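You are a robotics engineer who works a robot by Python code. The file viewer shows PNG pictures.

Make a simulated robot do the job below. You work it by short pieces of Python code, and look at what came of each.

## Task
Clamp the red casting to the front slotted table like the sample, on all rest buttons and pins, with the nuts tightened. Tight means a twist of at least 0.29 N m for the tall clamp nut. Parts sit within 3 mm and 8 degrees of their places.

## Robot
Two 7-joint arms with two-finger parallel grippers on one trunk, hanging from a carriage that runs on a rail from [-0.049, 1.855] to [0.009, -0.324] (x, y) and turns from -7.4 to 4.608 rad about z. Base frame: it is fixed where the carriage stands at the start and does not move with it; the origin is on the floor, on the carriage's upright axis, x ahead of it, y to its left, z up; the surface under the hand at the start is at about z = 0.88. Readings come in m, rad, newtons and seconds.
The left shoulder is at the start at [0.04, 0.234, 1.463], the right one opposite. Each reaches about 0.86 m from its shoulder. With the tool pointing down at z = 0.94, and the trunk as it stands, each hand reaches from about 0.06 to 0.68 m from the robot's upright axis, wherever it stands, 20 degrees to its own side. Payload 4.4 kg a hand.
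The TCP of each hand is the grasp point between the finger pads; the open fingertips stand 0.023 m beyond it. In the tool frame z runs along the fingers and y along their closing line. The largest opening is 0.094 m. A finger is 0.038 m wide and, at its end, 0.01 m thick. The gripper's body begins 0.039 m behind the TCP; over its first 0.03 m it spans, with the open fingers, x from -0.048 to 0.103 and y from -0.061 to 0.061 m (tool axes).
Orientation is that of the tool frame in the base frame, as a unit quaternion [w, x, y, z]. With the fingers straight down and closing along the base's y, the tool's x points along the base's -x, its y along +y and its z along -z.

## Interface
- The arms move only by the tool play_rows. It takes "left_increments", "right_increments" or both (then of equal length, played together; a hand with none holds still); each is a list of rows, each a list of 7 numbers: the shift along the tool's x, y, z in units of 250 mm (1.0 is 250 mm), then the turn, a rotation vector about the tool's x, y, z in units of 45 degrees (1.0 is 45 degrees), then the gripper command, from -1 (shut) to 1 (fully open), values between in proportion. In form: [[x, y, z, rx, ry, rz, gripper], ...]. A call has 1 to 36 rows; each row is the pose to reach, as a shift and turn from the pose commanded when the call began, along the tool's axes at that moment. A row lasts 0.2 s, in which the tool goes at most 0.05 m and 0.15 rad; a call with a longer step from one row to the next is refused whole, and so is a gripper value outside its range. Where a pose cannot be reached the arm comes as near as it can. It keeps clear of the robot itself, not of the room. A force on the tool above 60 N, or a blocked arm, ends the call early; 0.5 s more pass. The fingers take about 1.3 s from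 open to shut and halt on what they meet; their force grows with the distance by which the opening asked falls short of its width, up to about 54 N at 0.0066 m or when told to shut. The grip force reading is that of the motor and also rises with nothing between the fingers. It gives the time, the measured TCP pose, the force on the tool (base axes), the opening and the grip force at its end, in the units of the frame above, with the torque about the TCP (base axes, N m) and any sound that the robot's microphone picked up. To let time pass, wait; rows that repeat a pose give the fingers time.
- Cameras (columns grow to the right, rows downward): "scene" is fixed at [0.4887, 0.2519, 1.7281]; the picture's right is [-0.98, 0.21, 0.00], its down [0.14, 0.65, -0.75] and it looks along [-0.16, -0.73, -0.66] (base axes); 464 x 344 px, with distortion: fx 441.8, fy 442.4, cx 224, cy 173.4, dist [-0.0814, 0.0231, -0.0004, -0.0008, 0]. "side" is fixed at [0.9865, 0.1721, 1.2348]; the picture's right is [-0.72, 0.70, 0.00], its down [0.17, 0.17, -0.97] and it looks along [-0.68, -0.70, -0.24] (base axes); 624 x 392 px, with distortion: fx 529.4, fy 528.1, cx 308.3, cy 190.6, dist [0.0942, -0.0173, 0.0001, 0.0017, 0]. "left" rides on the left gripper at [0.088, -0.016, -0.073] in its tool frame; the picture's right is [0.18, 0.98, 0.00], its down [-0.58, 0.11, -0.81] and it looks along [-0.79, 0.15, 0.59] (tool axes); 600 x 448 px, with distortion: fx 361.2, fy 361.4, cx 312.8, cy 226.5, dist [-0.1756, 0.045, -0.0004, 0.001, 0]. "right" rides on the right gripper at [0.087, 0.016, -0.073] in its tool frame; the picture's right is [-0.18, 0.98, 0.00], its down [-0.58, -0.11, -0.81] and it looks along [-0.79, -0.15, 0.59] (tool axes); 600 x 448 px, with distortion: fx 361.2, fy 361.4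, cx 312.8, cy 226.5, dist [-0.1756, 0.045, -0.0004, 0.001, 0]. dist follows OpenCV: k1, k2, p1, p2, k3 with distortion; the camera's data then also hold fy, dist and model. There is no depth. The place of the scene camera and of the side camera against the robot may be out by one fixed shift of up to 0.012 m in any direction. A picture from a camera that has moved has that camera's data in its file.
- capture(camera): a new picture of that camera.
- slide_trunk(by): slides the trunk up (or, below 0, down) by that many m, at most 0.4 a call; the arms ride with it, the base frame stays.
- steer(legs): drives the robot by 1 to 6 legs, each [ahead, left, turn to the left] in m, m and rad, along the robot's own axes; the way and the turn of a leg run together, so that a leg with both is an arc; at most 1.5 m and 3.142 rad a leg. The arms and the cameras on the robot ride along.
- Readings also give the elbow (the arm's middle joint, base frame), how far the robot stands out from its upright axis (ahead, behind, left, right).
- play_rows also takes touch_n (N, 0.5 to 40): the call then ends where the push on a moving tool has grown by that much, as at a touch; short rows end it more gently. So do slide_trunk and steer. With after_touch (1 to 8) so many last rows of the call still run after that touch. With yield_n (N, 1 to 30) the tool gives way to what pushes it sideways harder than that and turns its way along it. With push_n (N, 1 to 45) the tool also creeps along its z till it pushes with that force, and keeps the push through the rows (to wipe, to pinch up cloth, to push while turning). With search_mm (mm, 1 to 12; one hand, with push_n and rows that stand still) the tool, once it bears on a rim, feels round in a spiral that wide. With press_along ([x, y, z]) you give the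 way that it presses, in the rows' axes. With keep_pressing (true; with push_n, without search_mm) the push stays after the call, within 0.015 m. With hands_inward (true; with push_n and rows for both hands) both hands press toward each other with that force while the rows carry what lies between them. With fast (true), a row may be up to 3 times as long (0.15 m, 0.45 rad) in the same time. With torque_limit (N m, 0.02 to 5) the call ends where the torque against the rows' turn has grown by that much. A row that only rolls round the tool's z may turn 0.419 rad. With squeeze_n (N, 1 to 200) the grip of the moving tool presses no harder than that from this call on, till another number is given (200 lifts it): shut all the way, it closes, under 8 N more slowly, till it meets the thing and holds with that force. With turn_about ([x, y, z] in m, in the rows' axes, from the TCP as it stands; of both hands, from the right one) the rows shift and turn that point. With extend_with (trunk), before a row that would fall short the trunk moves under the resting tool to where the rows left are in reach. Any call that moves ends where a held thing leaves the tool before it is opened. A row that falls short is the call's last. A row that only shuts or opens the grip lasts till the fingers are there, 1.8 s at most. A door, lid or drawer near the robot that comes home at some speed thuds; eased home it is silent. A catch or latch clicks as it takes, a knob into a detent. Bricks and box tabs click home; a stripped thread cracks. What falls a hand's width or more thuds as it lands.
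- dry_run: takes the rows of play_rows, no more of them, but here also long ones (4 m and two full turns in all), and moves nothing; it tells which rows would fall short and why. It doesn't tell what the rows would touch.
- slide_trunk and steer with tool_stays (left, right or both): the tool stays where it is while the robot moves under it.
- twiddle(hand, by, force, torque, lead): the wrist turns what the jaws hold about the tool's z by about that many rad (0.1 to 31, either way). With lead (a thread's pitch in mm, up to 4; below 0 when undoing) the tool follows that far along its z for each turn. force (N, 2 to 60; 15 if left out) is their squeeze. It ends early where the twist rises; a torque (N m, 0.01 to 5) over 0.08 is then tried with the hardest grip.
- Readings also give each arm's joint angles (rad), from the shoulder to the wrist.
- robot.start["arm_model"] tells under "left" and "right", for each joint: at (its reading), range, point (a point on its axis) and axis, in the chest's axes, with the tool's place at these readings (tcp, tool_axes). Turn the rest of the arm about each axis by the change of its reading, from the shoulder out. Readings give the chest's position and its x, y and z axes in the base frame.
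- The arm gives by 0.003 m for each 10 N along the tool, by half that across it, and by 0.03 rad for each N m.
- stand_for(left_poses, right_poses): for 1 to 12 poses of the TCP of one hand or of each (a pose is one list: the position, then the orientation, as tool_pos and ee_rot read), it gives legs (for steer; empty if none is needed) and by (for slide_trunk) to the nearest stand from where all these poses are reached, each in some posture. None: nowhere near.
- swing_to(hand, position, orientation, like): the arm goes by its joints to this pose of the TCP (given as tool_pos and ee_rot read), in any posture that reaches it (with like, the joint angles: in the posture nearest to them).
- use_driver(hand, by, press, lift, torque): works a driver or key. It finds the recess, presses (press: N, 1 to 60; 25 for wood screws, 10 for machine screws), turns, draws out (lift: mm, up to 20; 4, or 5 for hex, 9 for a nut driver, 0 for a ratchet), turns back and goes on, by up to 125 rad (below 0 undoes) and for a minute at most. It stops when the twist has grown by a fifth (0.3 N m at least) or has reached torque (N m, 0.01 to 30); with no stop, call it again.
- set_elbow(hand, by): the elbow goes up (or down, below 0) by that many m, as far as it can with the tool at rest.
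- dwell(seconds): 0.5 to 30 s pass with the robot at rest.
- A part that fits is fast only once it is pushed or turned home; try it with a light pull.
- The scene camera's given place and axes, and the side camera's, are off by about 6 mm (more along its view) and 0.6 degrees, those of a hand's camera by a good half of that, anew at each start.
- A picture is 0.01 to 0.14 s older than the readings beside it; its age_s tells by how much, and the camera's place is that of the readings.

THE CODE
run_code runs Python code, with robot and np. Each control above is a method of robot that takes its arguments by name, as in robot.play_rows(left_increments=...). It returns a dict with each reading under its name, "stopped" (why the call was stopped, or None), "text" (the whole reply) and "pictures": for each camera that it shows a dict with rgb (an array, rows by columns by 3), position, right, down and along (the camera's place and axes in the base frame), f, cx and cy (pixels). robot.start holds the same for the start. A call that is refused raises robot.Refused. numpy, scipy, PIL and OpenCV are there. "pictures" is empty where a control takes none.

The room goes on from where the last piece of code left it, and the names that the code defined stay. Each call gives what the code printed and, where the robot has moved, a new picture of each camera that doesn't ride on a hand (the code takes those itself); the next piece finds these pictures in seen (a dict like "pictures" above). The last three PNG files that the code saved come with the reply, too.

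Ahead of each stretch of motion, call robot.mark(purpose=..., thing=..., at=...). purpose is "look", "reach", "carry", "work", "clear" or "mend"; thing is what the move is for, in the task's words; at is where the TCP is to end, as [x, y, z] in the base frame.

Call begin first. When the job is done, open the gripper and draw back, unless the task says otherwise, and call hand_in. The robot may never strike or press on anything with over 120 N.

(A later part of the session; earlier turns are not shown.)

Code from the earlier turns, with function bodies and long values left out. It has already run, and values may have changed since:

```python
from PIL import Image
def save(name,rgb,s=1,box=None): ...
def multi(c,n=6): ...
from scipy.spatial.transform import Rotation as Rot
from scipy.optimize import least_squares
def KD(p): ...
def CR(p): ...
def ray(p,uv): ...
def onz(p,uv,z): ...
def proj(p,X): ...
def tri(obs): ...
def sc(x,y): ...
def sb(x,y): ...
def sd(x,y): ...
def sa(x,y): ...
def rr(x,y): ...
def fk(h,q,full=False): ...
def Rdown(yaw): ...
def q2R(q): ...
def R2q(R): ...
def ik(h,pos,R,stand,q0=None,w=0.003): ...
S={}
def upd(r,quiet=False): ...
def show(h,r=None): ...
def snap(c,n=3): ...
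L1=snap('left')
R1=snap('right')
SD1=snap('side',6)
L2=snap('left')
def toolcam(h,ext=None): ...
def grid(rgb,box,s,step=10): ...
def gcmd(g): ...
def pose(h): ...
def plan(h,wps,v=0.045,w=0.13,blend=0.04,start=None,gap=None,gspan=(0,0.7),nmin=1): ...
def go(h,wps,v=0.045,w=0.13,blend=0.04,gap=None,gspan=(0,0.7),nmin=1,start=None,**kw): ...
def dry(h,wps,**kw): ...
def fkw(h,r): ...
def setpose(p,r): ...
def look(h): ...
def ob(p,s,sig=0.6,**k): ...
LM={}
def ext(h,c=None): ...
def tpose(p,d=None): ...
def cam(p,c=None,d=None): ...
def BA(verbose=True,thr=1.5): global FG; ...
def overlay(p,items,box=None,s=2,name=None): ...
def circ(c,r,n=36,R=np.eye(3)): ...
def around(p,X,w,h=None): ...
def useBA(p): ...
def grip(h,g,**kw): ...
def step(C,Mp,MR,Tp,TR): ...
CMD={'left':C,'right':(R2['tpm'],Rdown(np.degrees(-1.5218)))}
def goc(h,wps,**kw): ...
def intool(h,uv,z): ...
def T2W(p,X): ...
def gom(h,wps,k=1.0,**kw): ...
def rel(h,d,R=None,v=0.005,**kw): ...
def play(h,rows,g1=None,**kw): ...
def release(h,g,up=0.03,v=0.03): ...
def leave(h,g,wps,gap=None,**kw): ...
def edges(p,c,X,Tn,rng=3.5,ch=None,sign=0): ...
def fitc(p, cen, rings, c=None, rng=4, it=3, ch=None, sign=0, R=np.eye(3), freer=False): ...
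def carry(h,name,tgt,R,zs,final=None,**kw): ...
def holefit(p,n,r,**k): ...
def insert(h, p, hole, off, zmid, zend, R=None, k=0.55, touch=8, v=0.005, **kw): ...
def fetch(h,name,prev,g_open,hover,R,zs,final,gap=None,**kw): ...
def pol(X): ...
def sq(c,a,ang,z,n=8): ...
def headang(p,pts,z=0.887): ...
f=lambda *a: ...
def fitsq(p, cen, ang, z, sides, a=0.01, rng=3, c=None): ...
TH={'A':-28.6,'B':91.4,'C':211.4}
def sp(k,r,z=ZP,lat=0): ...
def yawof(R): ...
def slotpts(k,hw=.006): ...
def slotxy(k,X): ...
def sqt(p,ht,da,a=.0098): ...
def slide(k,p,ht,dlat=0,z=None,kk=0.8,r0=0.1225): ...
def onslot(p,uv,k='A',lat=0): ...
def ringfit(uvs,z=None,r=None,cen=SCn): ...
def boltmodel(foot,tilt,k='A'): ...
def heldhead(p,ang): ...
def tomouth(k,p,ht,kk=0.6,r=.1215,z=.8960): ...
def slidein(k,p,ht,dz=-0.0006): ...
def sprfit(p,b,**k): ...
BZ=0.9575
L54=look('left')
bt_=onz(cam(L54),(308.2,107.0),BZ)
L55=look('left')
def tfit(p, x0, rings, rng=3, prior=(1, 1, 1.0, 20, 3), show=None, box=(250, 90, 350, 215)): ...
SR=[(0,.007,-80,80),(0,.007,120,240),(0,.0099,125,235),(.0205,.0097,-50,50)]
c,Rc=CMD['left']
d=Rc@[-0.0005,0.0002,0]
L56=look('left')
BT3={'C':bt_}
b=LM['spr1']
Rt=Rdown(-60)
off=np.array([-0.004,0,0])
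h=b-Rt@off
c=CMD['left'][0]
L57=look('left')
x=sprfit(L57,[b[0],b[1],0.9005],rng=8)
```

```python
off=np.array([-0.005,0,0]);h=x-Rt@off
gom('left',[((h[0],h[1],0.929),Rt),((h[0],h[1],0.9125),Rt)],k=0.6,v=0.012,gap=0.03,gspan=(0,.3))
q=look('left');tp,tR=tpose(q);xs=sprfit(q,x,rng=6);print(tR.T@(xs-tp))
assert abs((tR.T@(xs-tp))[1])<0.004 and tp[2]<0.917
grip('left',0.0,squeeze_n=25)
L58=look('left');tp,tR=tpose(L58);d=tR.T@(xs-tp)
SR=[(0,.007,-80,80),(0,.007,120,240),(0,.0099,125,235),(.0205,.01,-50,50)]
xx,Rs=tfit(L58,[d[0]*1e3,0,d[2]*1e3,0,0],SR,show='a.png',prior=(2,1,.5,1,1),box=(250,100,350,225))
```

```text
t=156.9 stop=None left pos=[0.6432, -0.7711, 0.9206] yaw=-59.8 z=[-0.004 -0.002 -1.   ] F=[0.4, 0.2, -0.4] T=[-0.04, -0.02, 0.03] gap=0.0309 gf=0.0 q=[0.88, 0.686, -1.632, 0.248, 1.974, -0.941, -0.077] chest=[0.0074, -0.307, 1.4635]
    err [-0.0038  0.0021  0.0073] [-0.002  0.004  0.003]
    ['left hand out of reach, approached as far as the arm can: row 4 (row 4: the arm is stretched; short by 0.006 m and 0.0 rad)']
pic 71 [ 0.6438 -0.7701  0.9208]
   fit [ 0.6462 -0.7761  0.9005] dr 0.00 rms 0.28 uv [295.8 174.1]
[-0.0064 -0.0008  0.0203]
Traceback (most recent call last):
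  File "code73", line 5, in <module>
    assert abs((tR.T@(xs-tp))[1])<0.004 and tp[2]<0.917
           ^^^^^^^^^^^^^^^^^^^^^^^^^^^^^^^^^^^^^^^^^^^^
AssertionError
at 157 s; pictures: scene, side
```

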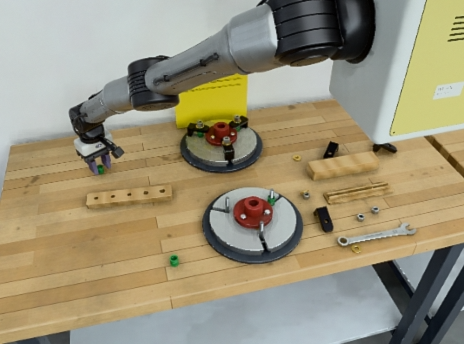

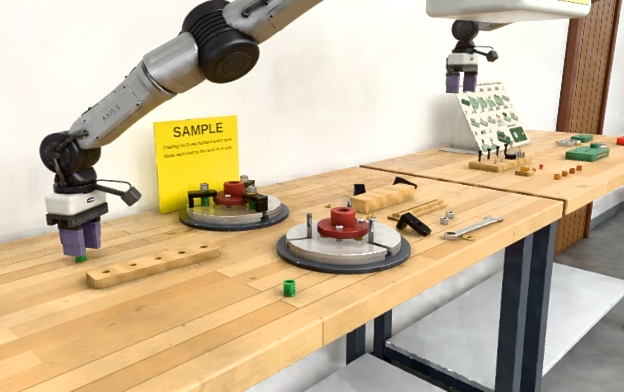

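```python
r=upd(robot.slide_trunk(by=-0.008));show('left')
CMD['left']=(np.array(S['left_tool_pos']),CMD['left'][1])
q=look('left');tp,tR=tpose(q);xs=sprfit(q,xs,rng=6);print(tR.T@(xs-tp))
assert abs((tR.T@(xs-tp))[1])<0.004 and tp[2]<0.917
grip('left',0.0,squeeze_n=25)
L58=look('left');tp,tR=tpose(L58);d=tR.T@(xs-tp)
SR=[(0,.007,-80,80),(0,.007,120,240),(0,.0099,125,235),(.0205,.01,-50,50)]
xx,Rs=tfit(L58,[d[0]*1e3,0,d[2]*1e3,0,0],SR,show='a.png',prior=(2,1,.5,1,1),box=(250,100,350,225))
```

```text
t=157.9 stop=None left pos=[0.6433, -0.769, 0.9138] yaw=-59.8 z=[-0.001 -0.002 -1.   ] F=[-0.3, -0.2, -0.5] T=[0.01, 0.0, 0.01] gap=0.0306 gf=0.1 q=[0.881, 0.693, -1.628, 0.264, 1.963, -0.939, -0.068] chest=[0.0087, -0.3081, 1.4549]
pic 72 [ 0.6441 -0.7704  0.9131]
   fit [ 0.6462 -0.7769  0.9005] dr 0.00 rms 0.30 uv [293.4 190.6]
[-0.0067 -0.0014  0.0126]
t=159.2 stop=None left pos=[0.6433, -0.769, 0.9138] yaw=-59.8 z=[-0.001 -0.002 -1.   ] F=[0.4, -0.1, 0.0] T=[-0.03, 0.01, 0.0] gap=0.0189 gf=26.4 q=[0.881, 0.693, -1.628, 0.264, 1.963, -0.939, -0.068] chest=[0.0087, -0.3082, 1.4549]
    err [0. 0. 0.] [-0.002  0.001  0.003]
pic 73 [ 0.6441 -0.7704  0.9131]
   tfit [-6.16 -0.18 12.08  0.41  0.63] rms 0.30
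at 159 s; pictures: scene, side, a.png
```

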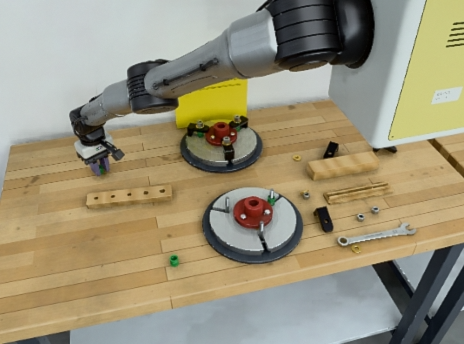

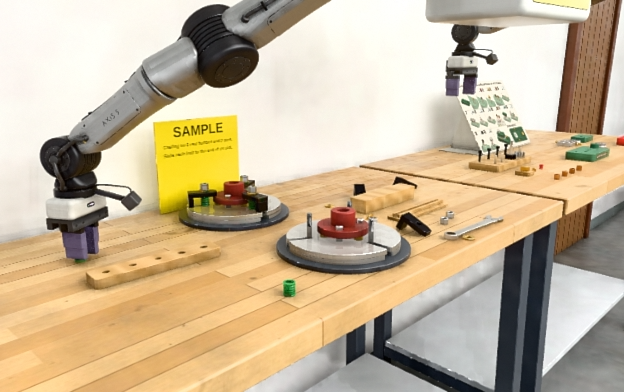

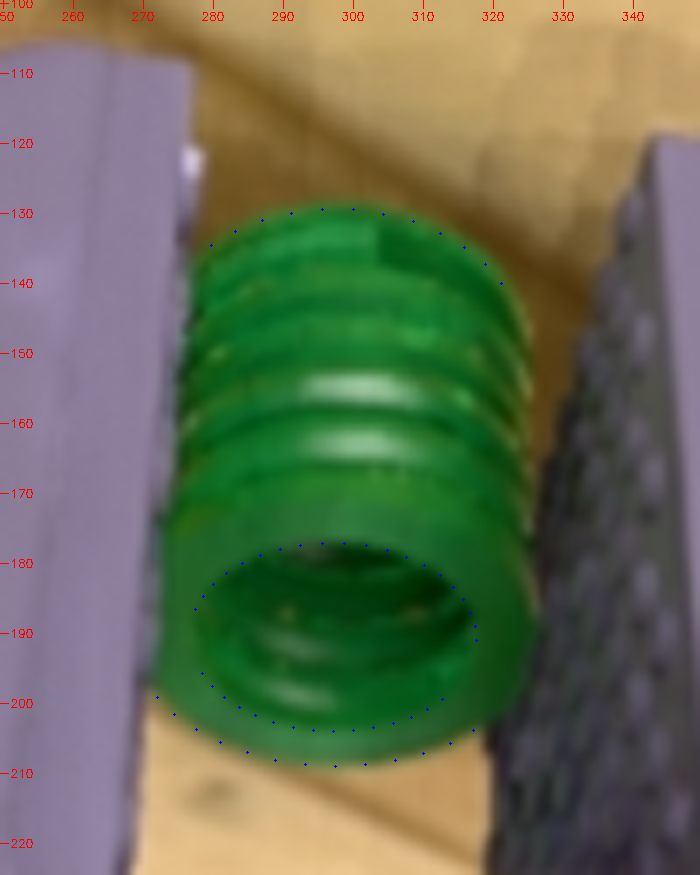

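```python
st=np.array([-0.0062,-0.0001,0.0122])
Rt=Rdown(TH['B']-180);bc=sp('B',.068,BZ);tg=bc-Rt@st;tg[2]=BZ+st[2]+0.0205+0.012
robot.mark(purpose='carry',thing='spring',at=[float(tg[0]),float(tg[1]),0.941])
c=CMD['left'][0]
goc('left',[((c[0]-0.004,c[1]+0.004,0.97),None),((0.39,-0.45,1.008),Rt),((tg[0],tg[1],1.008),Rt),(tg,Rt)],blend=0.06)
L59=look('left')
overlay(L59,[circ(bc,.004),T2W(L59,circ(st,.007)),slotpts('B')],(220,0,400,215),5,'a.png');
```

```text
t=162.7 stop=None left pos=[0.2581, -0.407, 0.9995] yaw=-88.5 z=[ 0.003 -0.006 -1.   ] F=[0.0, -0.3, -0.1] T=[0.04, -0.02, -0.01] gap=0.0189 gf=26.7 q=[0.613, 1.063, -2.009, 2.442, 0.222, -1.3, 1.703] chest=[0.0076, -0.3083, 1.4567]
    err [-0.0031 -0.0045 -0.0027] [-0.006 -0.003  0.001]
pic 74 [ 0.2581 -0.4064  0.9999]
at 163 s; pictures: scene, side, a.png
```

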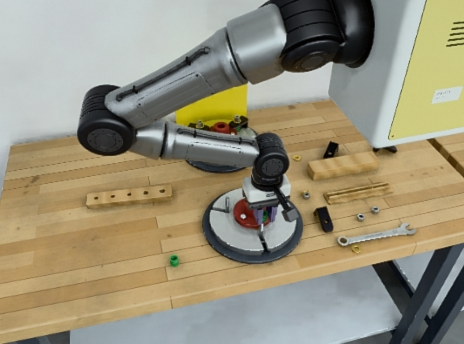

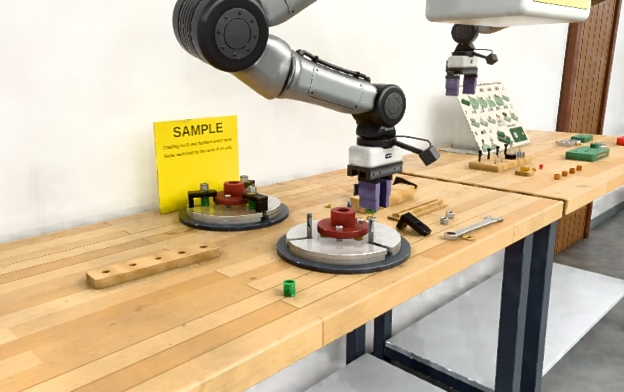

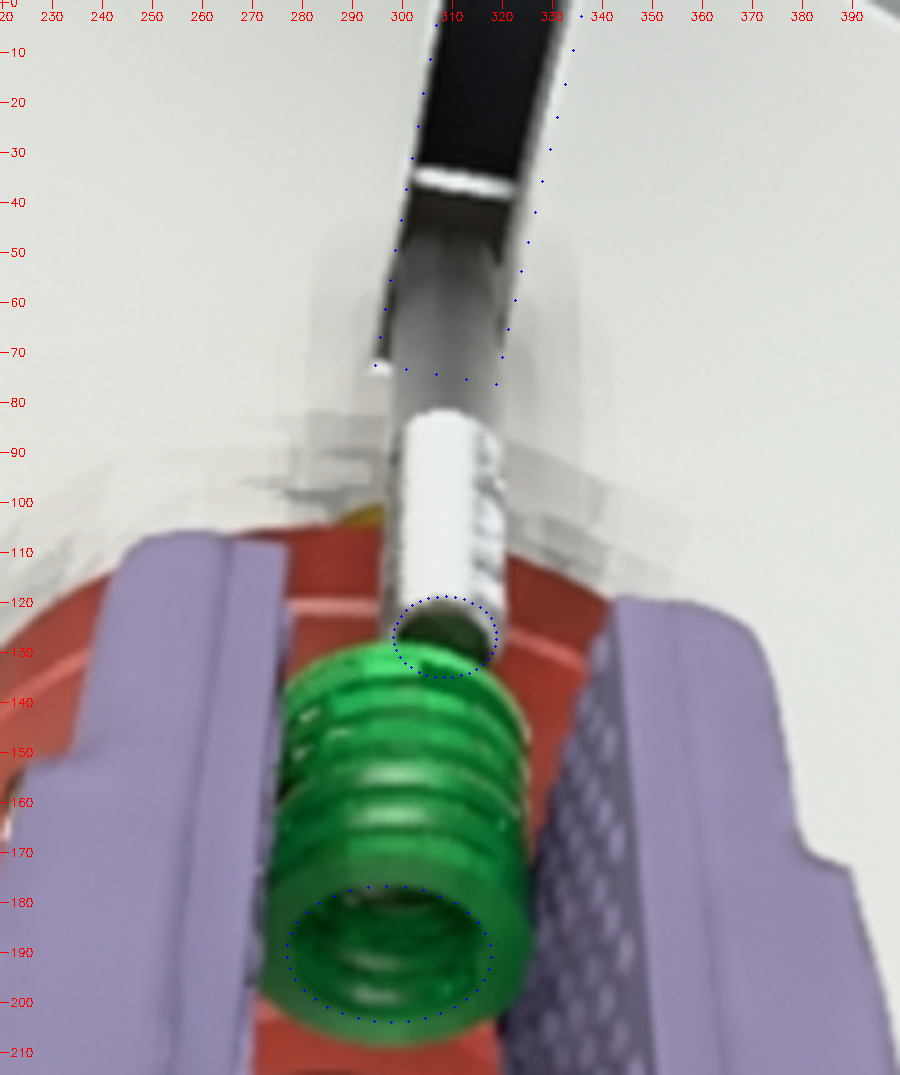

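```python
def shankfit(p,X,zt,rng=4,c=None,r=.0048):
    # bolt axis from the thread's lower edge (near arc) and the two sides of the threaded part
    c=c or cam(p);X=np.array(X,float);v=c['position']-X;a0=np.arctan2(v[1],v[0])
    A=a0+np.radians(np.linspace(-35,35,8))
    X0=[np.c_[r*np.cos(A),r*np.sin(A),0*A+zt-X[2]]];T0=[np.c_[-np.sin(A),np.cos(A),0*A]]
    for s in(-1,1):
        a=a0+s*np.radians(87);z=np.linspace(zt+.001,zt+.009,6)-X[2]
        X0.append(np.c_[0*z+r*np.cos(a),0*z+r*np.sin(a),z]);T0.append(np.tile([0,0,1.],(6,1)))
    X0=np.vstack(X0);T0=np.vstack(T0)
    for k in range(3):
        e,n,w=edges(p,c,X+X0,T0,max(1.5,rng/(k+1)));w=np.clip(w/np.median(w),.3,1)
        s=least_squares(lambda x:w*((proj(c,X+[x[0]/1e3,x[1]/1e3,0]+X0)-e)*n).sum(1),[0,0.],loss='soft_l1',f_scale=.4);X=X+[s.x[0]/1e3,s.x[1]/1e3,0]
    print('   shank',X,'rms %.2f'%np.sqrt(np.mean(s.fun**2)));return X,X+X0
bt_=onz(cam(L59),(308.3,127.2),BZ);print(bt_,slotxy('B',bt_))
ZTH=BZ-0.0255
for zt in(ZTH-.001,ZTH,ZTH+.001): shankfit(L59,bt_,zt)
shankfit(L54,BT3['C'],ZTH);print(BT3['C']);shankfit(L55,BT3['C'],ZTH)
tp,tR=tpose(L59);tg=bt_-tR@(st+[0,0,.0205])+[0,0,0.0035]
gom('left',[(tg,None)],k=0.8,v=0.004)
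L60=look('left');X,pts=shankfit(L60,bt_,ZTH);tp,tR=tpose(L60);print(tR.T@(X-tp),tR.T@(bt_-tp),st+[0,0,.0205])
overlay(L60,[pts,slotpts('B')],(250,40,360,160),6,'a.png');
```

```text
[ 0.2611 -0.4088  0.9575] [0.0679 0.0001 0.9575]
   shank [ 0.2623 -0.4097  0.9575] rms 0.64
   shank [ 0.2622 -0.4091  0.9575] rms 0.64
   shank [ 0.2621 -0.4085  0.9575] rms 0.65
   shank [ 0.205  -0.5124  0.9575] rms 0.40
[ 0.2047 -0.5125  0.9575]
   shank [ 0.2052 -0.5109  0.9575] rms 0.51
t=163.6 stop=None left pos=[0.2621, -0.4005, 0.9939] yaw=-88.5 z=[ 0.003 -0.003 -1.   ] F=[-0.6, 0.2, 0.2] T=[0.04, 0.01, -0.03] gap=0.0189 gf=26.7 q=[0.599, 1.072, -2.014, 2.426, 0.204, -1.279, 1.7] chest=[0.0077, -0.3082, 1.4566]
    err [-0.0013 -0.0012 -0.0016] [-0.003 -0.003  0.001]
pic 75 [ 0.2625 -0.4011  0.9939]
   shank [ 0.2619 -0.4081  0.9575] rms 0.72
[-0.0068 -0.001   0.0364] [-0.0075 -0.0017  0.0364] [-0.0062 -0.0001  0.0327]
at 164 s; pictures: scene, side, a.png
```

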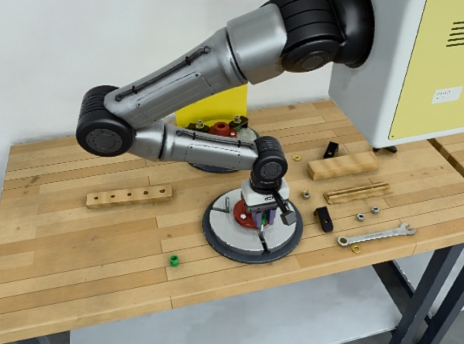

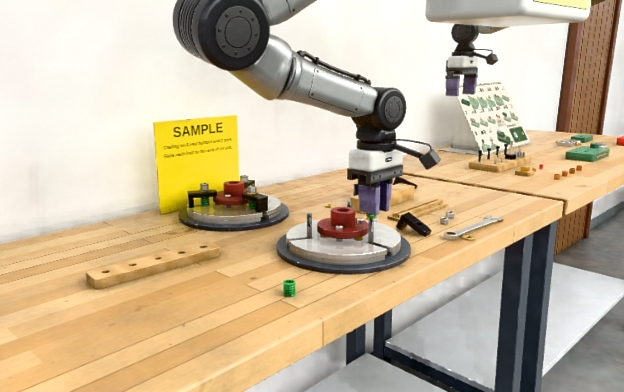

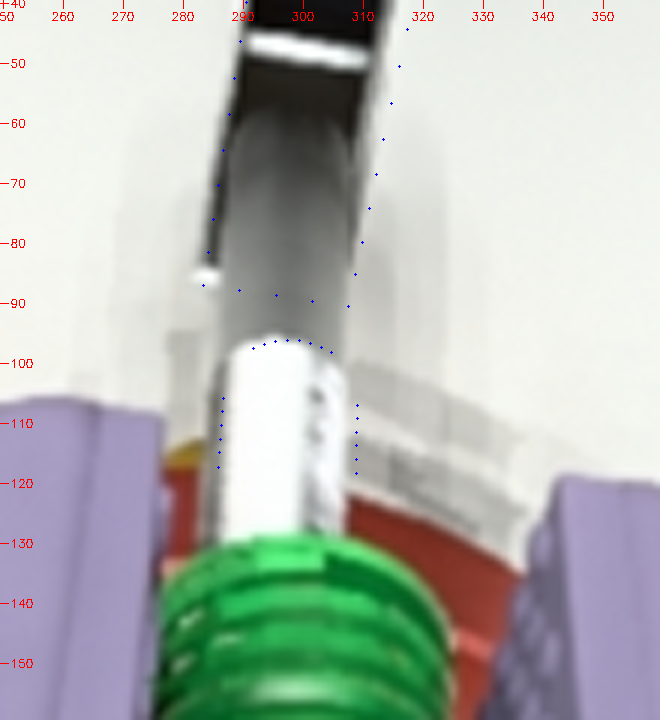

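```python
BT3['B']=bt_
c,Rc=CMD['left'];d=Rc@[-0.0002,-0.0016,0]
goc('left',[(c+d+[0,0,-0.001],None),(c+d+[0,0,-0.056],None)],v=0.0045,blend=0.001,touch_n=5)
L61=look('left')
overlay(L61,[circ(bt_,.004),slotpts('B')],(200,30,420,280),3,'a.png');
```

```text
t=167.2 stop=stopped in row 15 (left hand): the force on the tool changed by as much as was asked; the commanded pose now lies on the row's line, as far along as the tool got left pos=[0.2617, -0.4014, 0.9421] yaw=-88.5 z=[ 0.003 -0.006 -1.   ] F=[-0.2, -0.8, 1.0] T=[0.0, 0.03, 0.01] gap=0.0189 gf=26.2 q=[0.539, 1.005, -1.995, 2.258, 0.182, -1.182, 1.705] chest=[0.0077, -0.3083, 1.4566]
    err [-0.0001 -0.0018  0.    ] [-0.006 -0.003  0.001]
pic 76 [ 0.2621 -0.4015  0.9419]
at 167 s; pictures: scene, side, a.png
```

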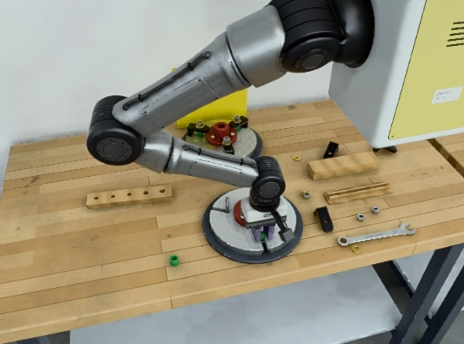

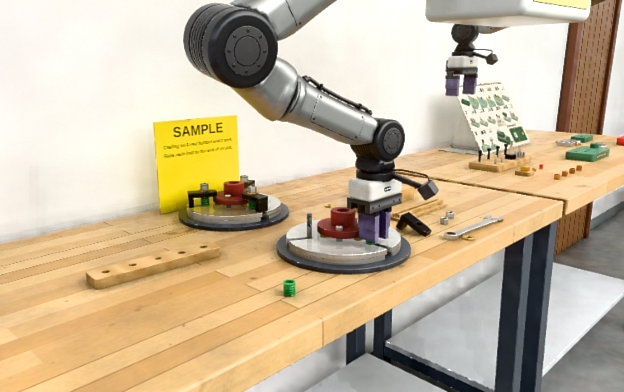

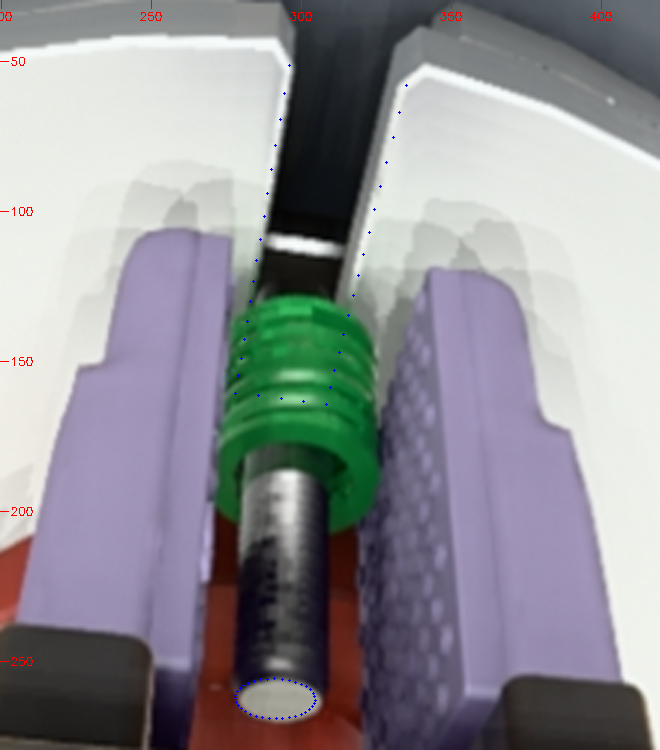

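```python
CMD['left']=(CMD['left'][0]+[-0.0003,-0.0014,-0.0005],CMD['left'][1])
b=LM['spr2'].copy();b[2]=0.9005;Rt=Rdown(-45);off=np.array([0.005,0,0]);h=b-Rt@off
fetch('left','spring','spring',0.028,(h[0],h[1],0.942),Rt,0.998,(h[0],h[1],0.912),gap=0.032,blend=0.015)
L62=look('left');x=sprfit(L62,b,rng=9)
overlay(L62,[circ(x,.007),circ([x[0],x[1],.88],.01)],(220,20,390,170),4,'b.png');
assert np.linalg.norm(x-b)<0.006
h=x-Rt@off
gom('left',[((h[0],h[1],0.929),Rt),((h[0],h[1],0.9125),Rt)],k=0.6,v=0.012,gap=0.03,gspan=(0,.3))
q=look('left');tp,tR=tpose(q);xs=sprfit(q,x,rng=6);print(tR.T@(xs-tp))
assert abs((tR.T@(xs-tp))[1])<0.004 and tp[2]<0.917
grip('left',0.0,squeeze_n=25)
L63=look('left');tp,tR=tpose(L63);d=tR.T@(xs-tp)
xx,Rs=tfit(L63,[d[0]*1e3,0,d[2]*1e3,0,0],SR,show='a.png',prior=(2,1,.5,1,1),box=(250,90,350,215))
```

```text
t=167.9 stop=None left pos=[0.2617, -0.4014, 0.9421] yaw=-88.5 z=[ 0.003 -0.006 -1.   ] F=[-0.7, 0.6, 0.2] T=[0.0, 0.0, -0.01] gap=0.028 gf=0.0 q=[0.539, 1.005, -1.995, 2.258, 0.182, -1.182, 1.705] chest=[0.0077, -0.3083, 1.4566]
    err [ 0.0002 -0.0004  0.0005] [-0.006 -0.003  0.001]
t=170.5 stop=None left pos=[0.4799, -0.3994, 0.9441] yaw=-45.2 z=[-0.004  0.002 -1.   ] F=[0.4, -0.3, 0.1] T=[-0.02, 0.0, -0.02] gap=0.032 gf=0.1 q=[0.489, 1.489, -1.866, 2.023, 0.38, -0.557, 2.0] chest=[0.0077, -0.3083, 1.4566]
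    err [ 0.0001 -0.0004  0.0021] [ 0.002  0.004 -0.003]
pic 77 [ 0.4803 -0.3998  0.9441]
   fit [ 0.4769 -0.3954  0.9005] dr 0.00 rms 0.75 uv [306.2 108.4]
t=171.8 stop=None left pos=[0.4809, -0.3985, 0.912] yaw=-44.7 z=[-0.004  0.002 -1.   ] F=[0.8, -0.5, -0.1] T=[-0.04, -0.03, 0.0] gap=0.0298 gf=0.0 q=[0.532, 1.405, -1.953, 1.923, 0.319, -0.517, 2.094] chest=[0.0077, -0.3076, 1.4563]
    err [ 0.0008 -0.0001  0.0008] [0.002 0.004 0.006]
pic 78 [ 0.4814 -0.3987  0.9119]
   fit [ 0.4778 -0.3954  0.9005] dr 0.00 rms 0.57 uv [302.1 169.9]
[ 0.0049 -0.0002  0.0115]
t=173.1 stop=None left pos=[0.4808, -0.3984, 0.9124] yaw=-44.8 z=[-0.004  0.002 -1.   ] F=[0.0, -1.1, -0.1] T=[-0.01, -0.01, 0.0] gap=0.0186 gf=20.9 q=[0.532, 1.407, -1.953, 1.925, 0.319, -0.517, 2.094] chest=[0.0077, -0.3076, 1.4563]
    err [0.0007 0.     0.0012] [0.002 0.004 0.004]
pic 79 [ 0.4813 -0.3985  0.9124]
   tfit [ 5.14 -0.1  10.97  0.64  0.23] rms 0.49
at 173 s; pictures: scene, side, b.png, a.png
```

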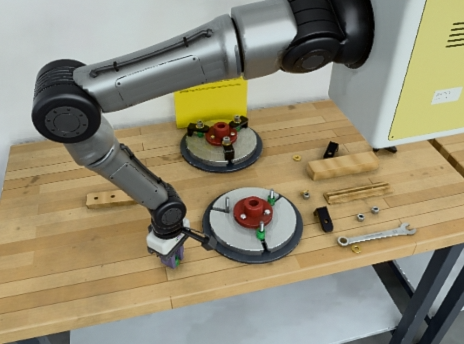

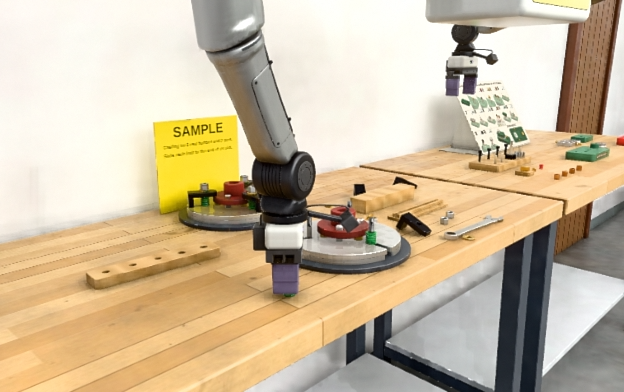

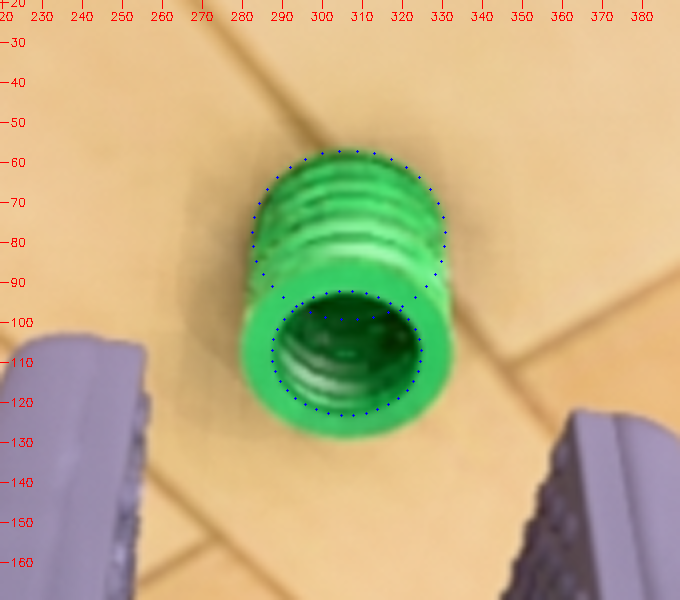

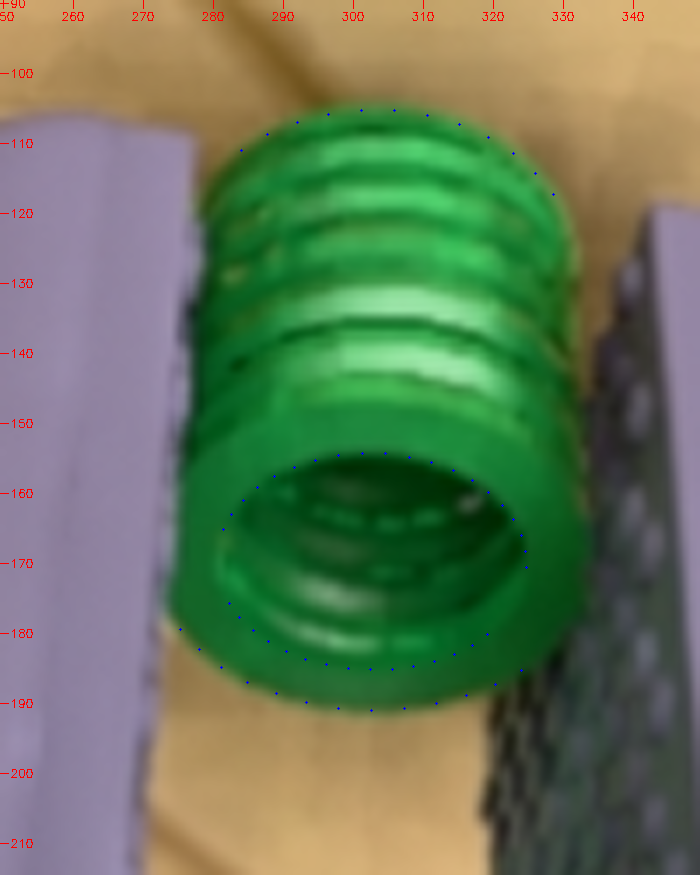

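```python
st=np.array([0.0051,-0.0001,0.0112])
Rt=Rdown(TH['A']);bc=sp('A',.068,BZ);tg=bc-Rt@st;tg[2]=BZ+st[2]+0.0205+0.014
carry('left','spring',tg,Rt,1.008,final=(tg[0],tg[1],0.941),blend=0.04)
L64=look('left');X64,pts=shankfit(L64,bc,ZTH,rng=5)
overlay(L64,[circ(bc,.004),pts,slotpts('A')],(250,10,360,150),7,'a.png');
```

```text
t=175.3 stop=None left pos=[0.3288, -0.5141, 1.0048] yaw=-28.7 z=[ 0.001 -0.004 -1.   ] F=[0.7, -0.3, -0.5] T=[0.0, -0.01, 0.02] gap=0.0186 gf=20.8 q=[0.719, 1.23, -1.758, 2.288, 0.609, -1.103, 2.358] chest=[0.0084, -0.3082, 1.4563]
    err [ 0.0017 -0.0025  0.0016] [-0.004 -0.001 -0.002]
pic 80 [ 0.3294 -0.5138  1.0048]
   shank [ 0.3213 -0.5107  0.9575] rms 0.93
at 175 s; pictures: scene, side, a.png
```

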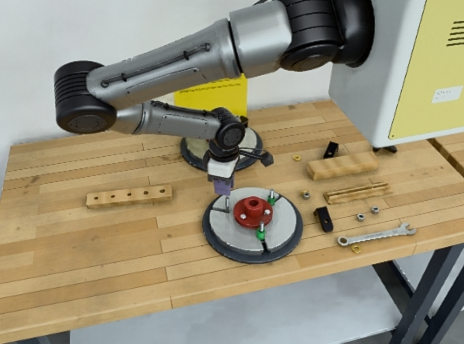

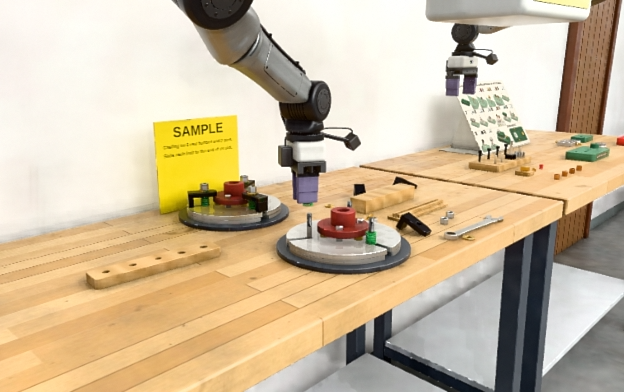

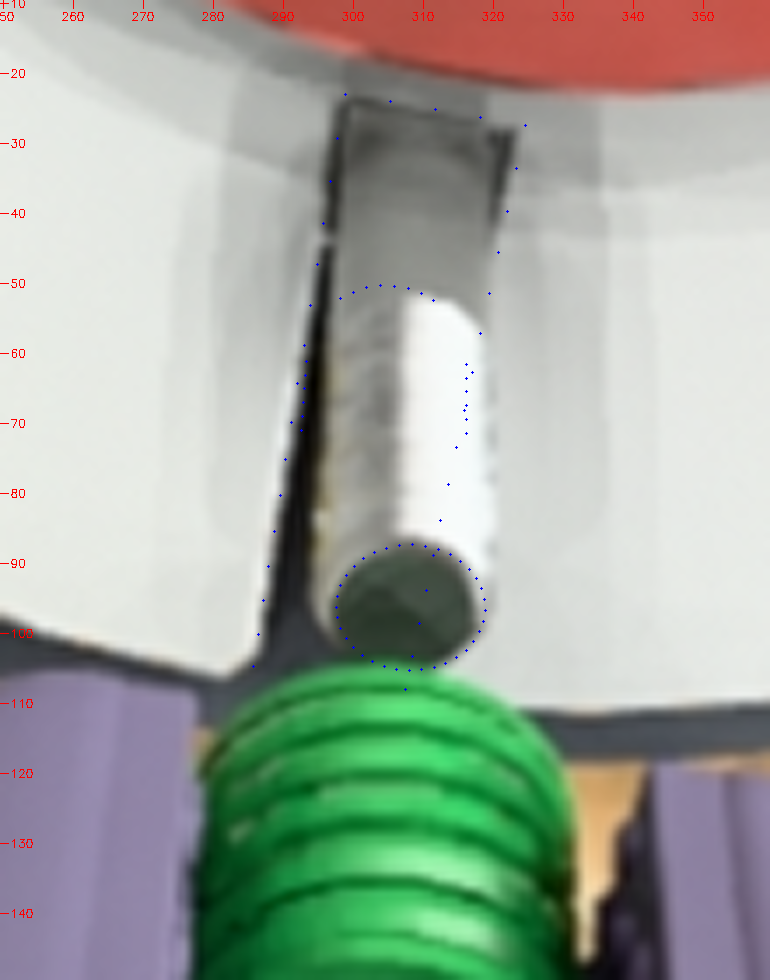

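```python
bt_=onz(cam(L64),(307.4,96.7),BZ);BT3['A']=bt_;print(bt_,slotxy('A',bt_))
tp,tR=tpose(L64);tg=bt_-tR@(st+[0,0,.0205])+[0,0,0.0035]
gom('left',[(tg,None)],k=0.55,v=0.004)
L65=look('left');tp,tR=tpose(L65);print(tR.T@(bt_-tp),st+[0,0,.0205])
def boltpts(X): return np.vstack([circ([X[0],X[1],ZTH],.0048,24),circ(X,.004,24)])
overlay(L65,[boltpts(bt_),slotpts('A')],(260,25,350,135),7,'a.png');
```

```text
[ 0.3226 -0.5096  0.9575] [ 0.0682 -0.0003  0.9575]
t=176.6 stop=None left pos=[0.325, -0.5105, 0.9941] yaw=-28.8 z=[ 0.003 -0.005 -1.   ] F=[0.1, 1.0, -1.5] T=[0.0, -0.01, -0.02] gap=0.0186 gf=20.7 q=[0.695, 1.208, -1.761, 2.264, 0.583, -1.091, 2.372] chest=[0.0083, -0.3083, 1.4563]
    err [-0.0008  0.0001  0.0023] [-0.005 -0.003 -0.004]
pic 81 [ 0.3256 -0.5106  0.9932]
[ 0.0032 -0.0004  0.0357] [ 0.0051 -0.0001  0.0317]
at 177 s; pictures: scene, side, a.png
```

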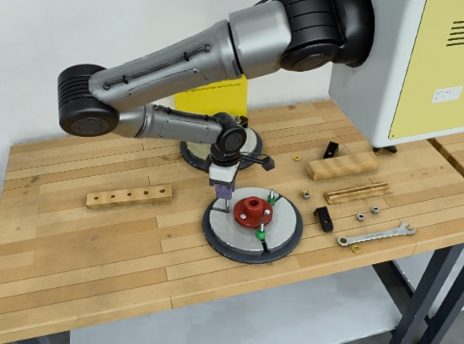

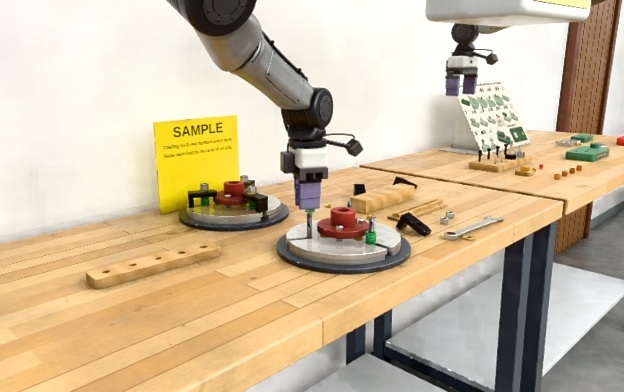

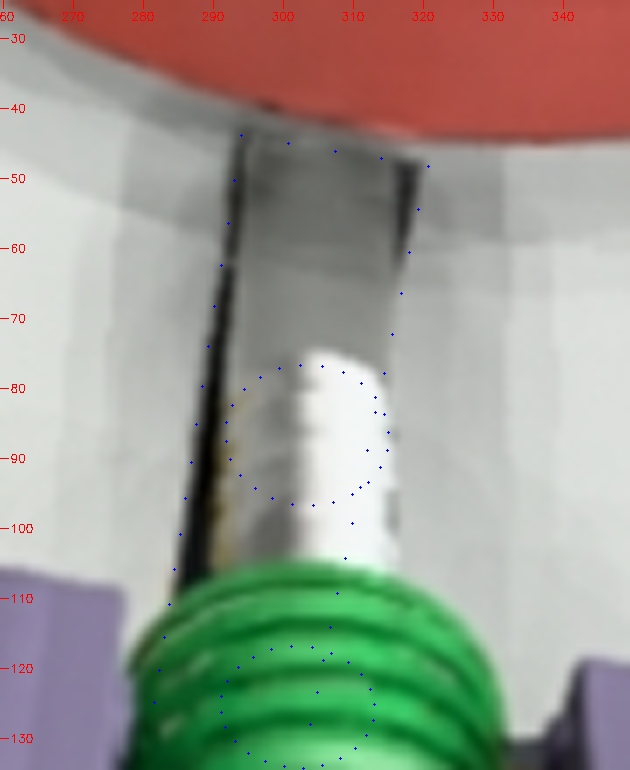

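```python
c,Rc=CMD['left'];d=Rc@[-0.0012,-0.0001,0]
goc('left',[(c+d+[0,0,-0.001],None),(c+d+[0,0,-0.056],None)],v=0.0045,blend=0.001,touch_n=5)
L66=look('left')
overlay(L66,[circ(bt_,.004),slotpts('A')],(200,30,420,280),3,'a.png');
```

```text
t=180.1 stop=stopped in row 15 (left hand): the force on the tool changed by as much as was asked; the commanded pose now lies on the row's line, as far along as the tool got left pos=[0.3293, -0.5124, 0.9401] yaw=-28.8 z=[ 0.003 -0.005 -1.   ] F=[-1.2, -0.3, 1.1] T=[0.03, 0.02, 0.02] gap=0.0186 gf=20.9 q=[0.654, 1.124, -1.796, 2.105, 0.534, -0.997, 2.386] chest=[0.0082, -0.3069, 1.456]
    err [ 0.0025 -0.0012  0.    ] [-0.005 -0.003 -0.004]
pic 82 [ 0.3285 -0.5117  0.9398]
at 180 s; pictures: scene, side, a.png
```

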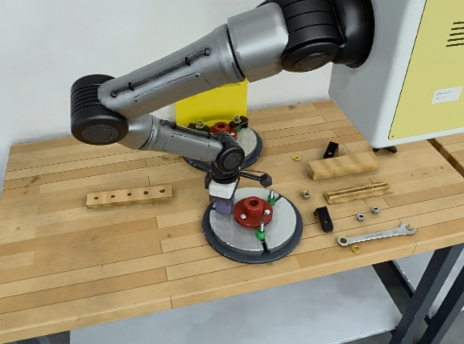

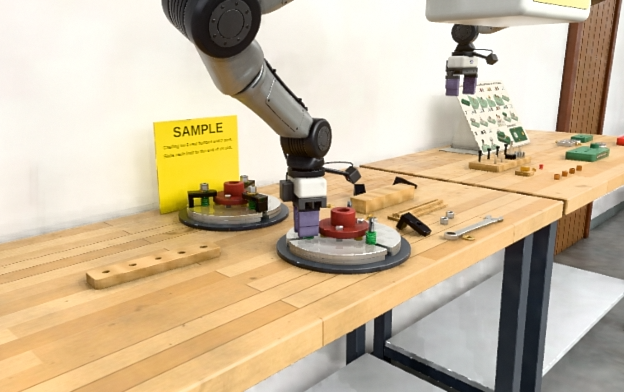

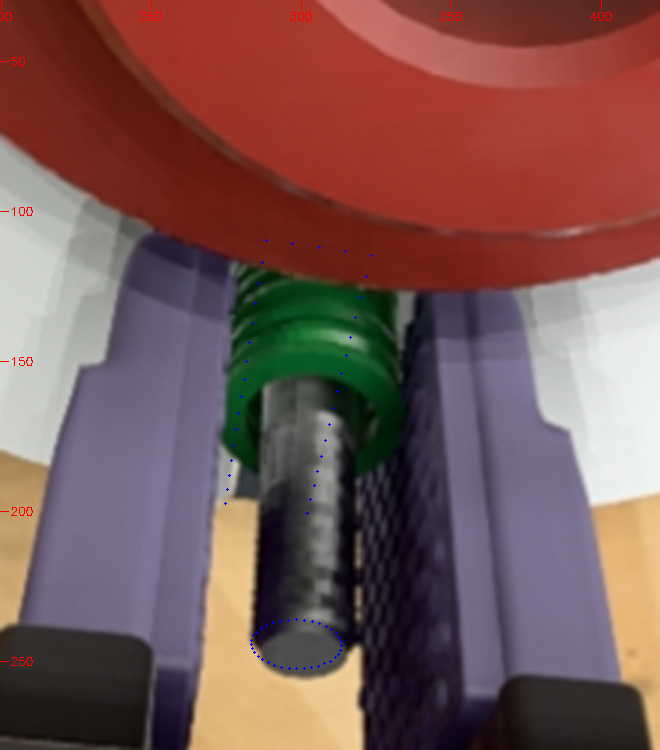

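```python
SC5=snap('scene',6);SD5=snap('side',6)
Image.fromarray(np.hstack([grid(L1['rgb'],(210,135,290,195),8),grid(R1['rgb'],(515,148,585,208),8)])).save('a.png')
Image.fromarray(np.hstack([grid(SC5['rgb'],(305,198,345,240),14),grid(SD5['rgb'],(390,203,440,245),14)])).save('b.png')
Image.fromarray(np.hstack([grid(L2['rgb'],(440,90,540,170),7),grid(SD1['rgb'],(180,175,230,215),14)])).save('c.png')
def Rtilt(yaw,t):  # t>0: the wrist leans the way the camera looks, so the camera rises
    return Rdown(yaw)@Rot.from_euler('y',t,degrees=True).as_matrix()
print(Rtilt(0,22)[:,2])
```

```text
[-0.3746  0.     -0.9272]
at 180 s; pictures: a.png, b.png, c.png
```

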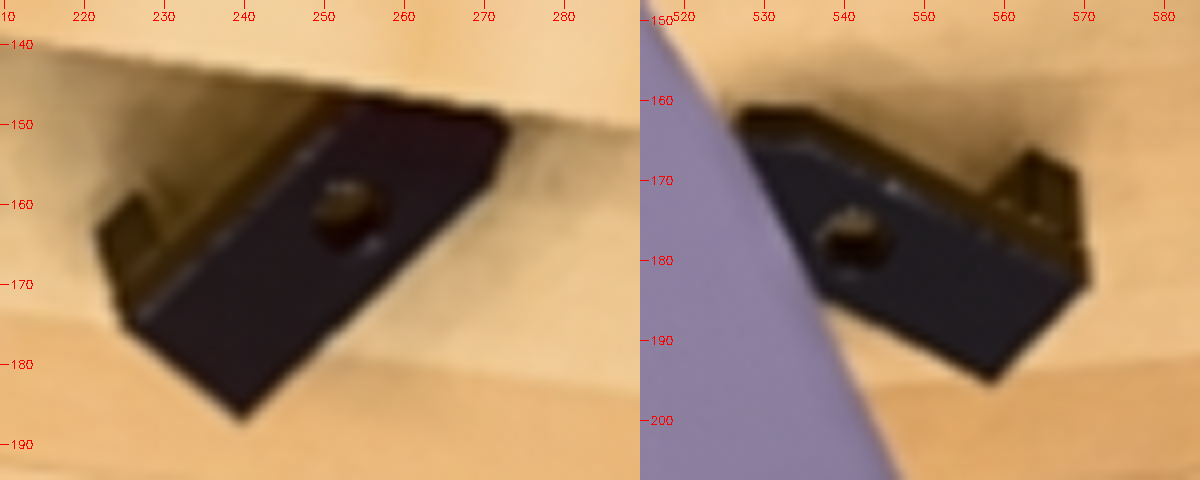

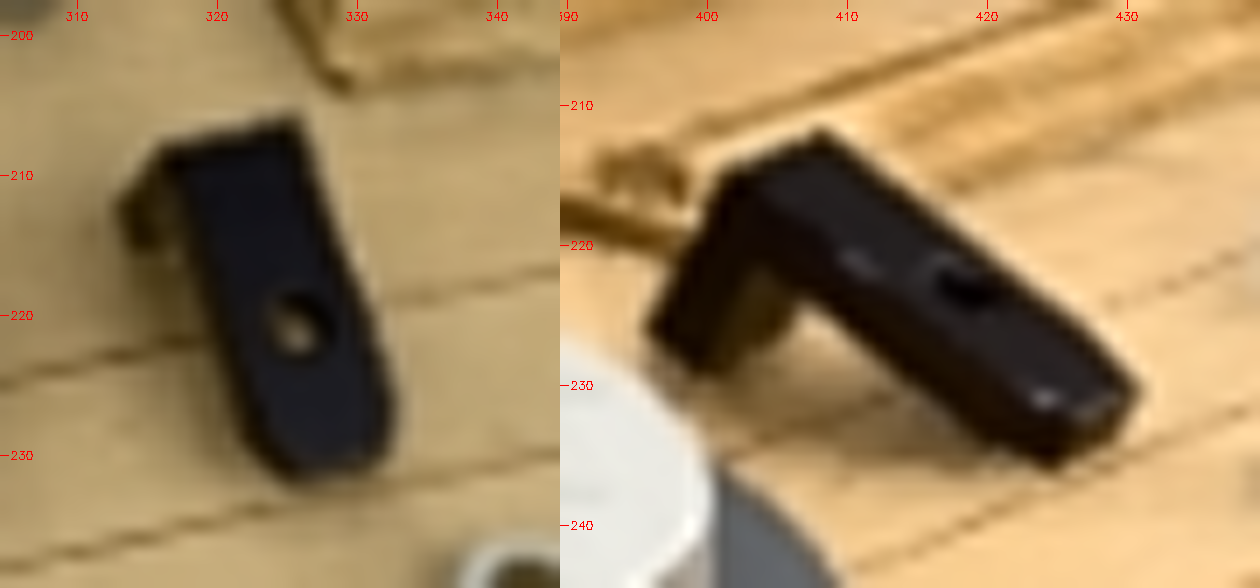

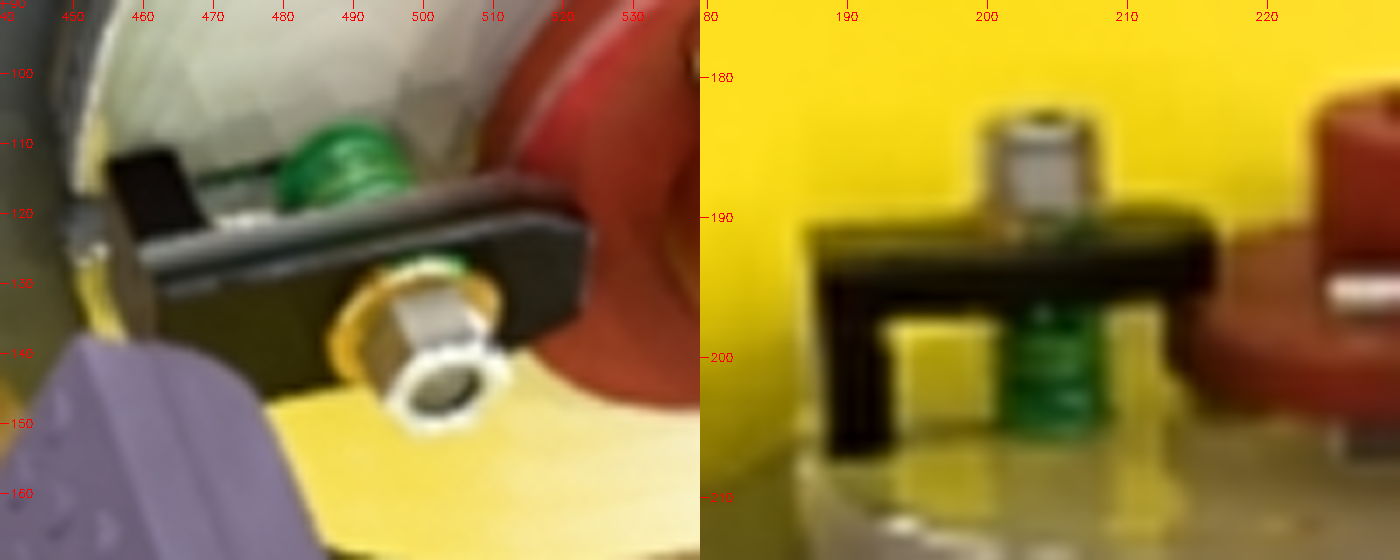

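```python
c=cam(L2);n2=LM['snut2'];u=(LM['scast']-n2)[:2];u/=np.linalg.norm(u);v=np.array([-u[1],u[0]])
for uv in[(524.3,123),(523,133),(516,120),(461.5,131.5),(478,147.5),(512,139.5)]:
    X=onz(c,uv,.9415)-n2;print(uv,round(X[:2]@u*1e3,1),round(X[:2]@v*1e3,1))
# strap corner points: x to the nose, origin on top of the hole
def skey(g):
    Lh,Ln,W,T,H,Wn=g
    return {'hole':[0,0,0],'hl':[-Lh,W/2,0],'hr':[-Lh,-W/2,0],'nl':[Ln,Wn/2,0],'nr':[Ln,-Wn/2,0],'fl':[-Lh,W/2,-T-H],'fr':[-Lh,-W/2,-T-H],'fil':[-Lh+.01,W/2,-T-H],'fir':[-Lh+.01,-W/2,-T-H],'nbl':[Ln,Wn/2,-T],'nbr':[Ln,-Wn/2,-T]}
def srest(g,x,y,a):
    Lh,Ln,W,T,H,Wn=g;t=np.arctan2(H,Ln-0.0005+Lh-.01)
    R=Rot.from_euler('z',a,degrees=True).as_matrix()@Rot.from_euler('y',t).as_matrix()
    z=.880-(R@[Ln-0.0005,0,-T])[2];return np.array([x,y,z]),R,np.degrees(t)
SO={'A':[(SC5,'hole',(326,220.4)),(SC5,'hl',(325.8,205.8)),(SC5,'hr',(316.5,208)),(SD5,'hole',(418.4,222.8)),(SD5,'hl',(408.3,211.6)),(SD5,'hr',(401.5,214.7)),(SD5,'fr',(395.3,225.8)),(SD5,'fir',(400,229.2)),(SD5,'nl',(431,230.3)),(SD5,'nbr',(424.5,236))],
'B':[(L1,'hole',(253.3,161.3)),(L1,'hl',(226,175.3)),(L1,'hr',(239.8,187.5)),(L1,'nr',(273.6,150.3)),(L1,'fl',(221.2,163.5)),(L1,'fil',(226.5,158.3)),(SC5,'hole',(330.3,152.6))],
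'C':[(R1,'hole',(541.3,177.5)),(R1,'hr',(571,183)),(R1,'hl',(558.6,195.6)),(R1,'fr',(569,169)),(R1,'fir',(563.5,166)),(SC5,'hole',(388.8,145.2))]}
g0=np.array([.039,.028,.025,.010,.0228,.014])
def f(x):
    g=x[:6];K=skey(g);r=[(g-g0)/np.array([3,3,2,1,.5,3])*1e3]
    for i,k in enumerate('ABC'):
        o,R,t=srest(g,*x[6+3*i:9+3*i])
        for p,n,uv in SO[k]: r.append((proj(cam(p),o+R@K[n])-uv)/.6)
    return np.concatenate(r)
s=least_squares(f,np.r_[g0,.083,-.425,93,-.0375,-.6845,55,-.23,-.68,145],x_scale=np.r_[[.001]*6,[.001,.001,1]*3],loss='soft_l1')
SG=s.x[:6];STR={k:s.x[6+3*i:9+3*i] for i,k in enumerate('ABC')};print(SG,STR,srest(SG,*STR['A'])[::2],s.fun.round(1))
```

```text
(524.3, 123) 28.3 6.4
(523, 133) 28.6 -7.5
(516, 120) 18.8 12.8
(461.5, 131.5) -38.2 12.1
(478, 147.5) -20.1 -15.9
(512, 139.5) 17.3 -14.0
[0.0387 0.0272 0.0263 0.0107 0.0234 0.0164] {'A': array([ 0.0806, -0.4281, 90.7314]), 'B': array([-0.0367, -0.6879, 49.8399]), 'C': array([ -0.2305,  -0.6807, 160.5185])} (array([ 0.0806, -0.4281,  0.9002]), np.float64(22.927627202642814)) [-0.1 -0.3  0.7  0.7  1.2  0.8  0.3 -0.1  0.9 -0.2  0.7 -1.   0.4  1.6 -0.   1.1 -0.8  0.1  0.2  2.7 -1.9  1.5 -0.   0.1  0.1  0.3  0.4 -0.2 -1.8  1.2 -0.2
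 -0.6 -0.6  0.1  0.8 -0.4  0.4 -0.3 -1.5 -0.7  0.8  0.   0.1  0.6 -0.1 -0.4 -0.5 -0.5 -0.9 -0.5 -1.2 -0.3]
at 180 s; pictures: none, as the robot has not moved
```

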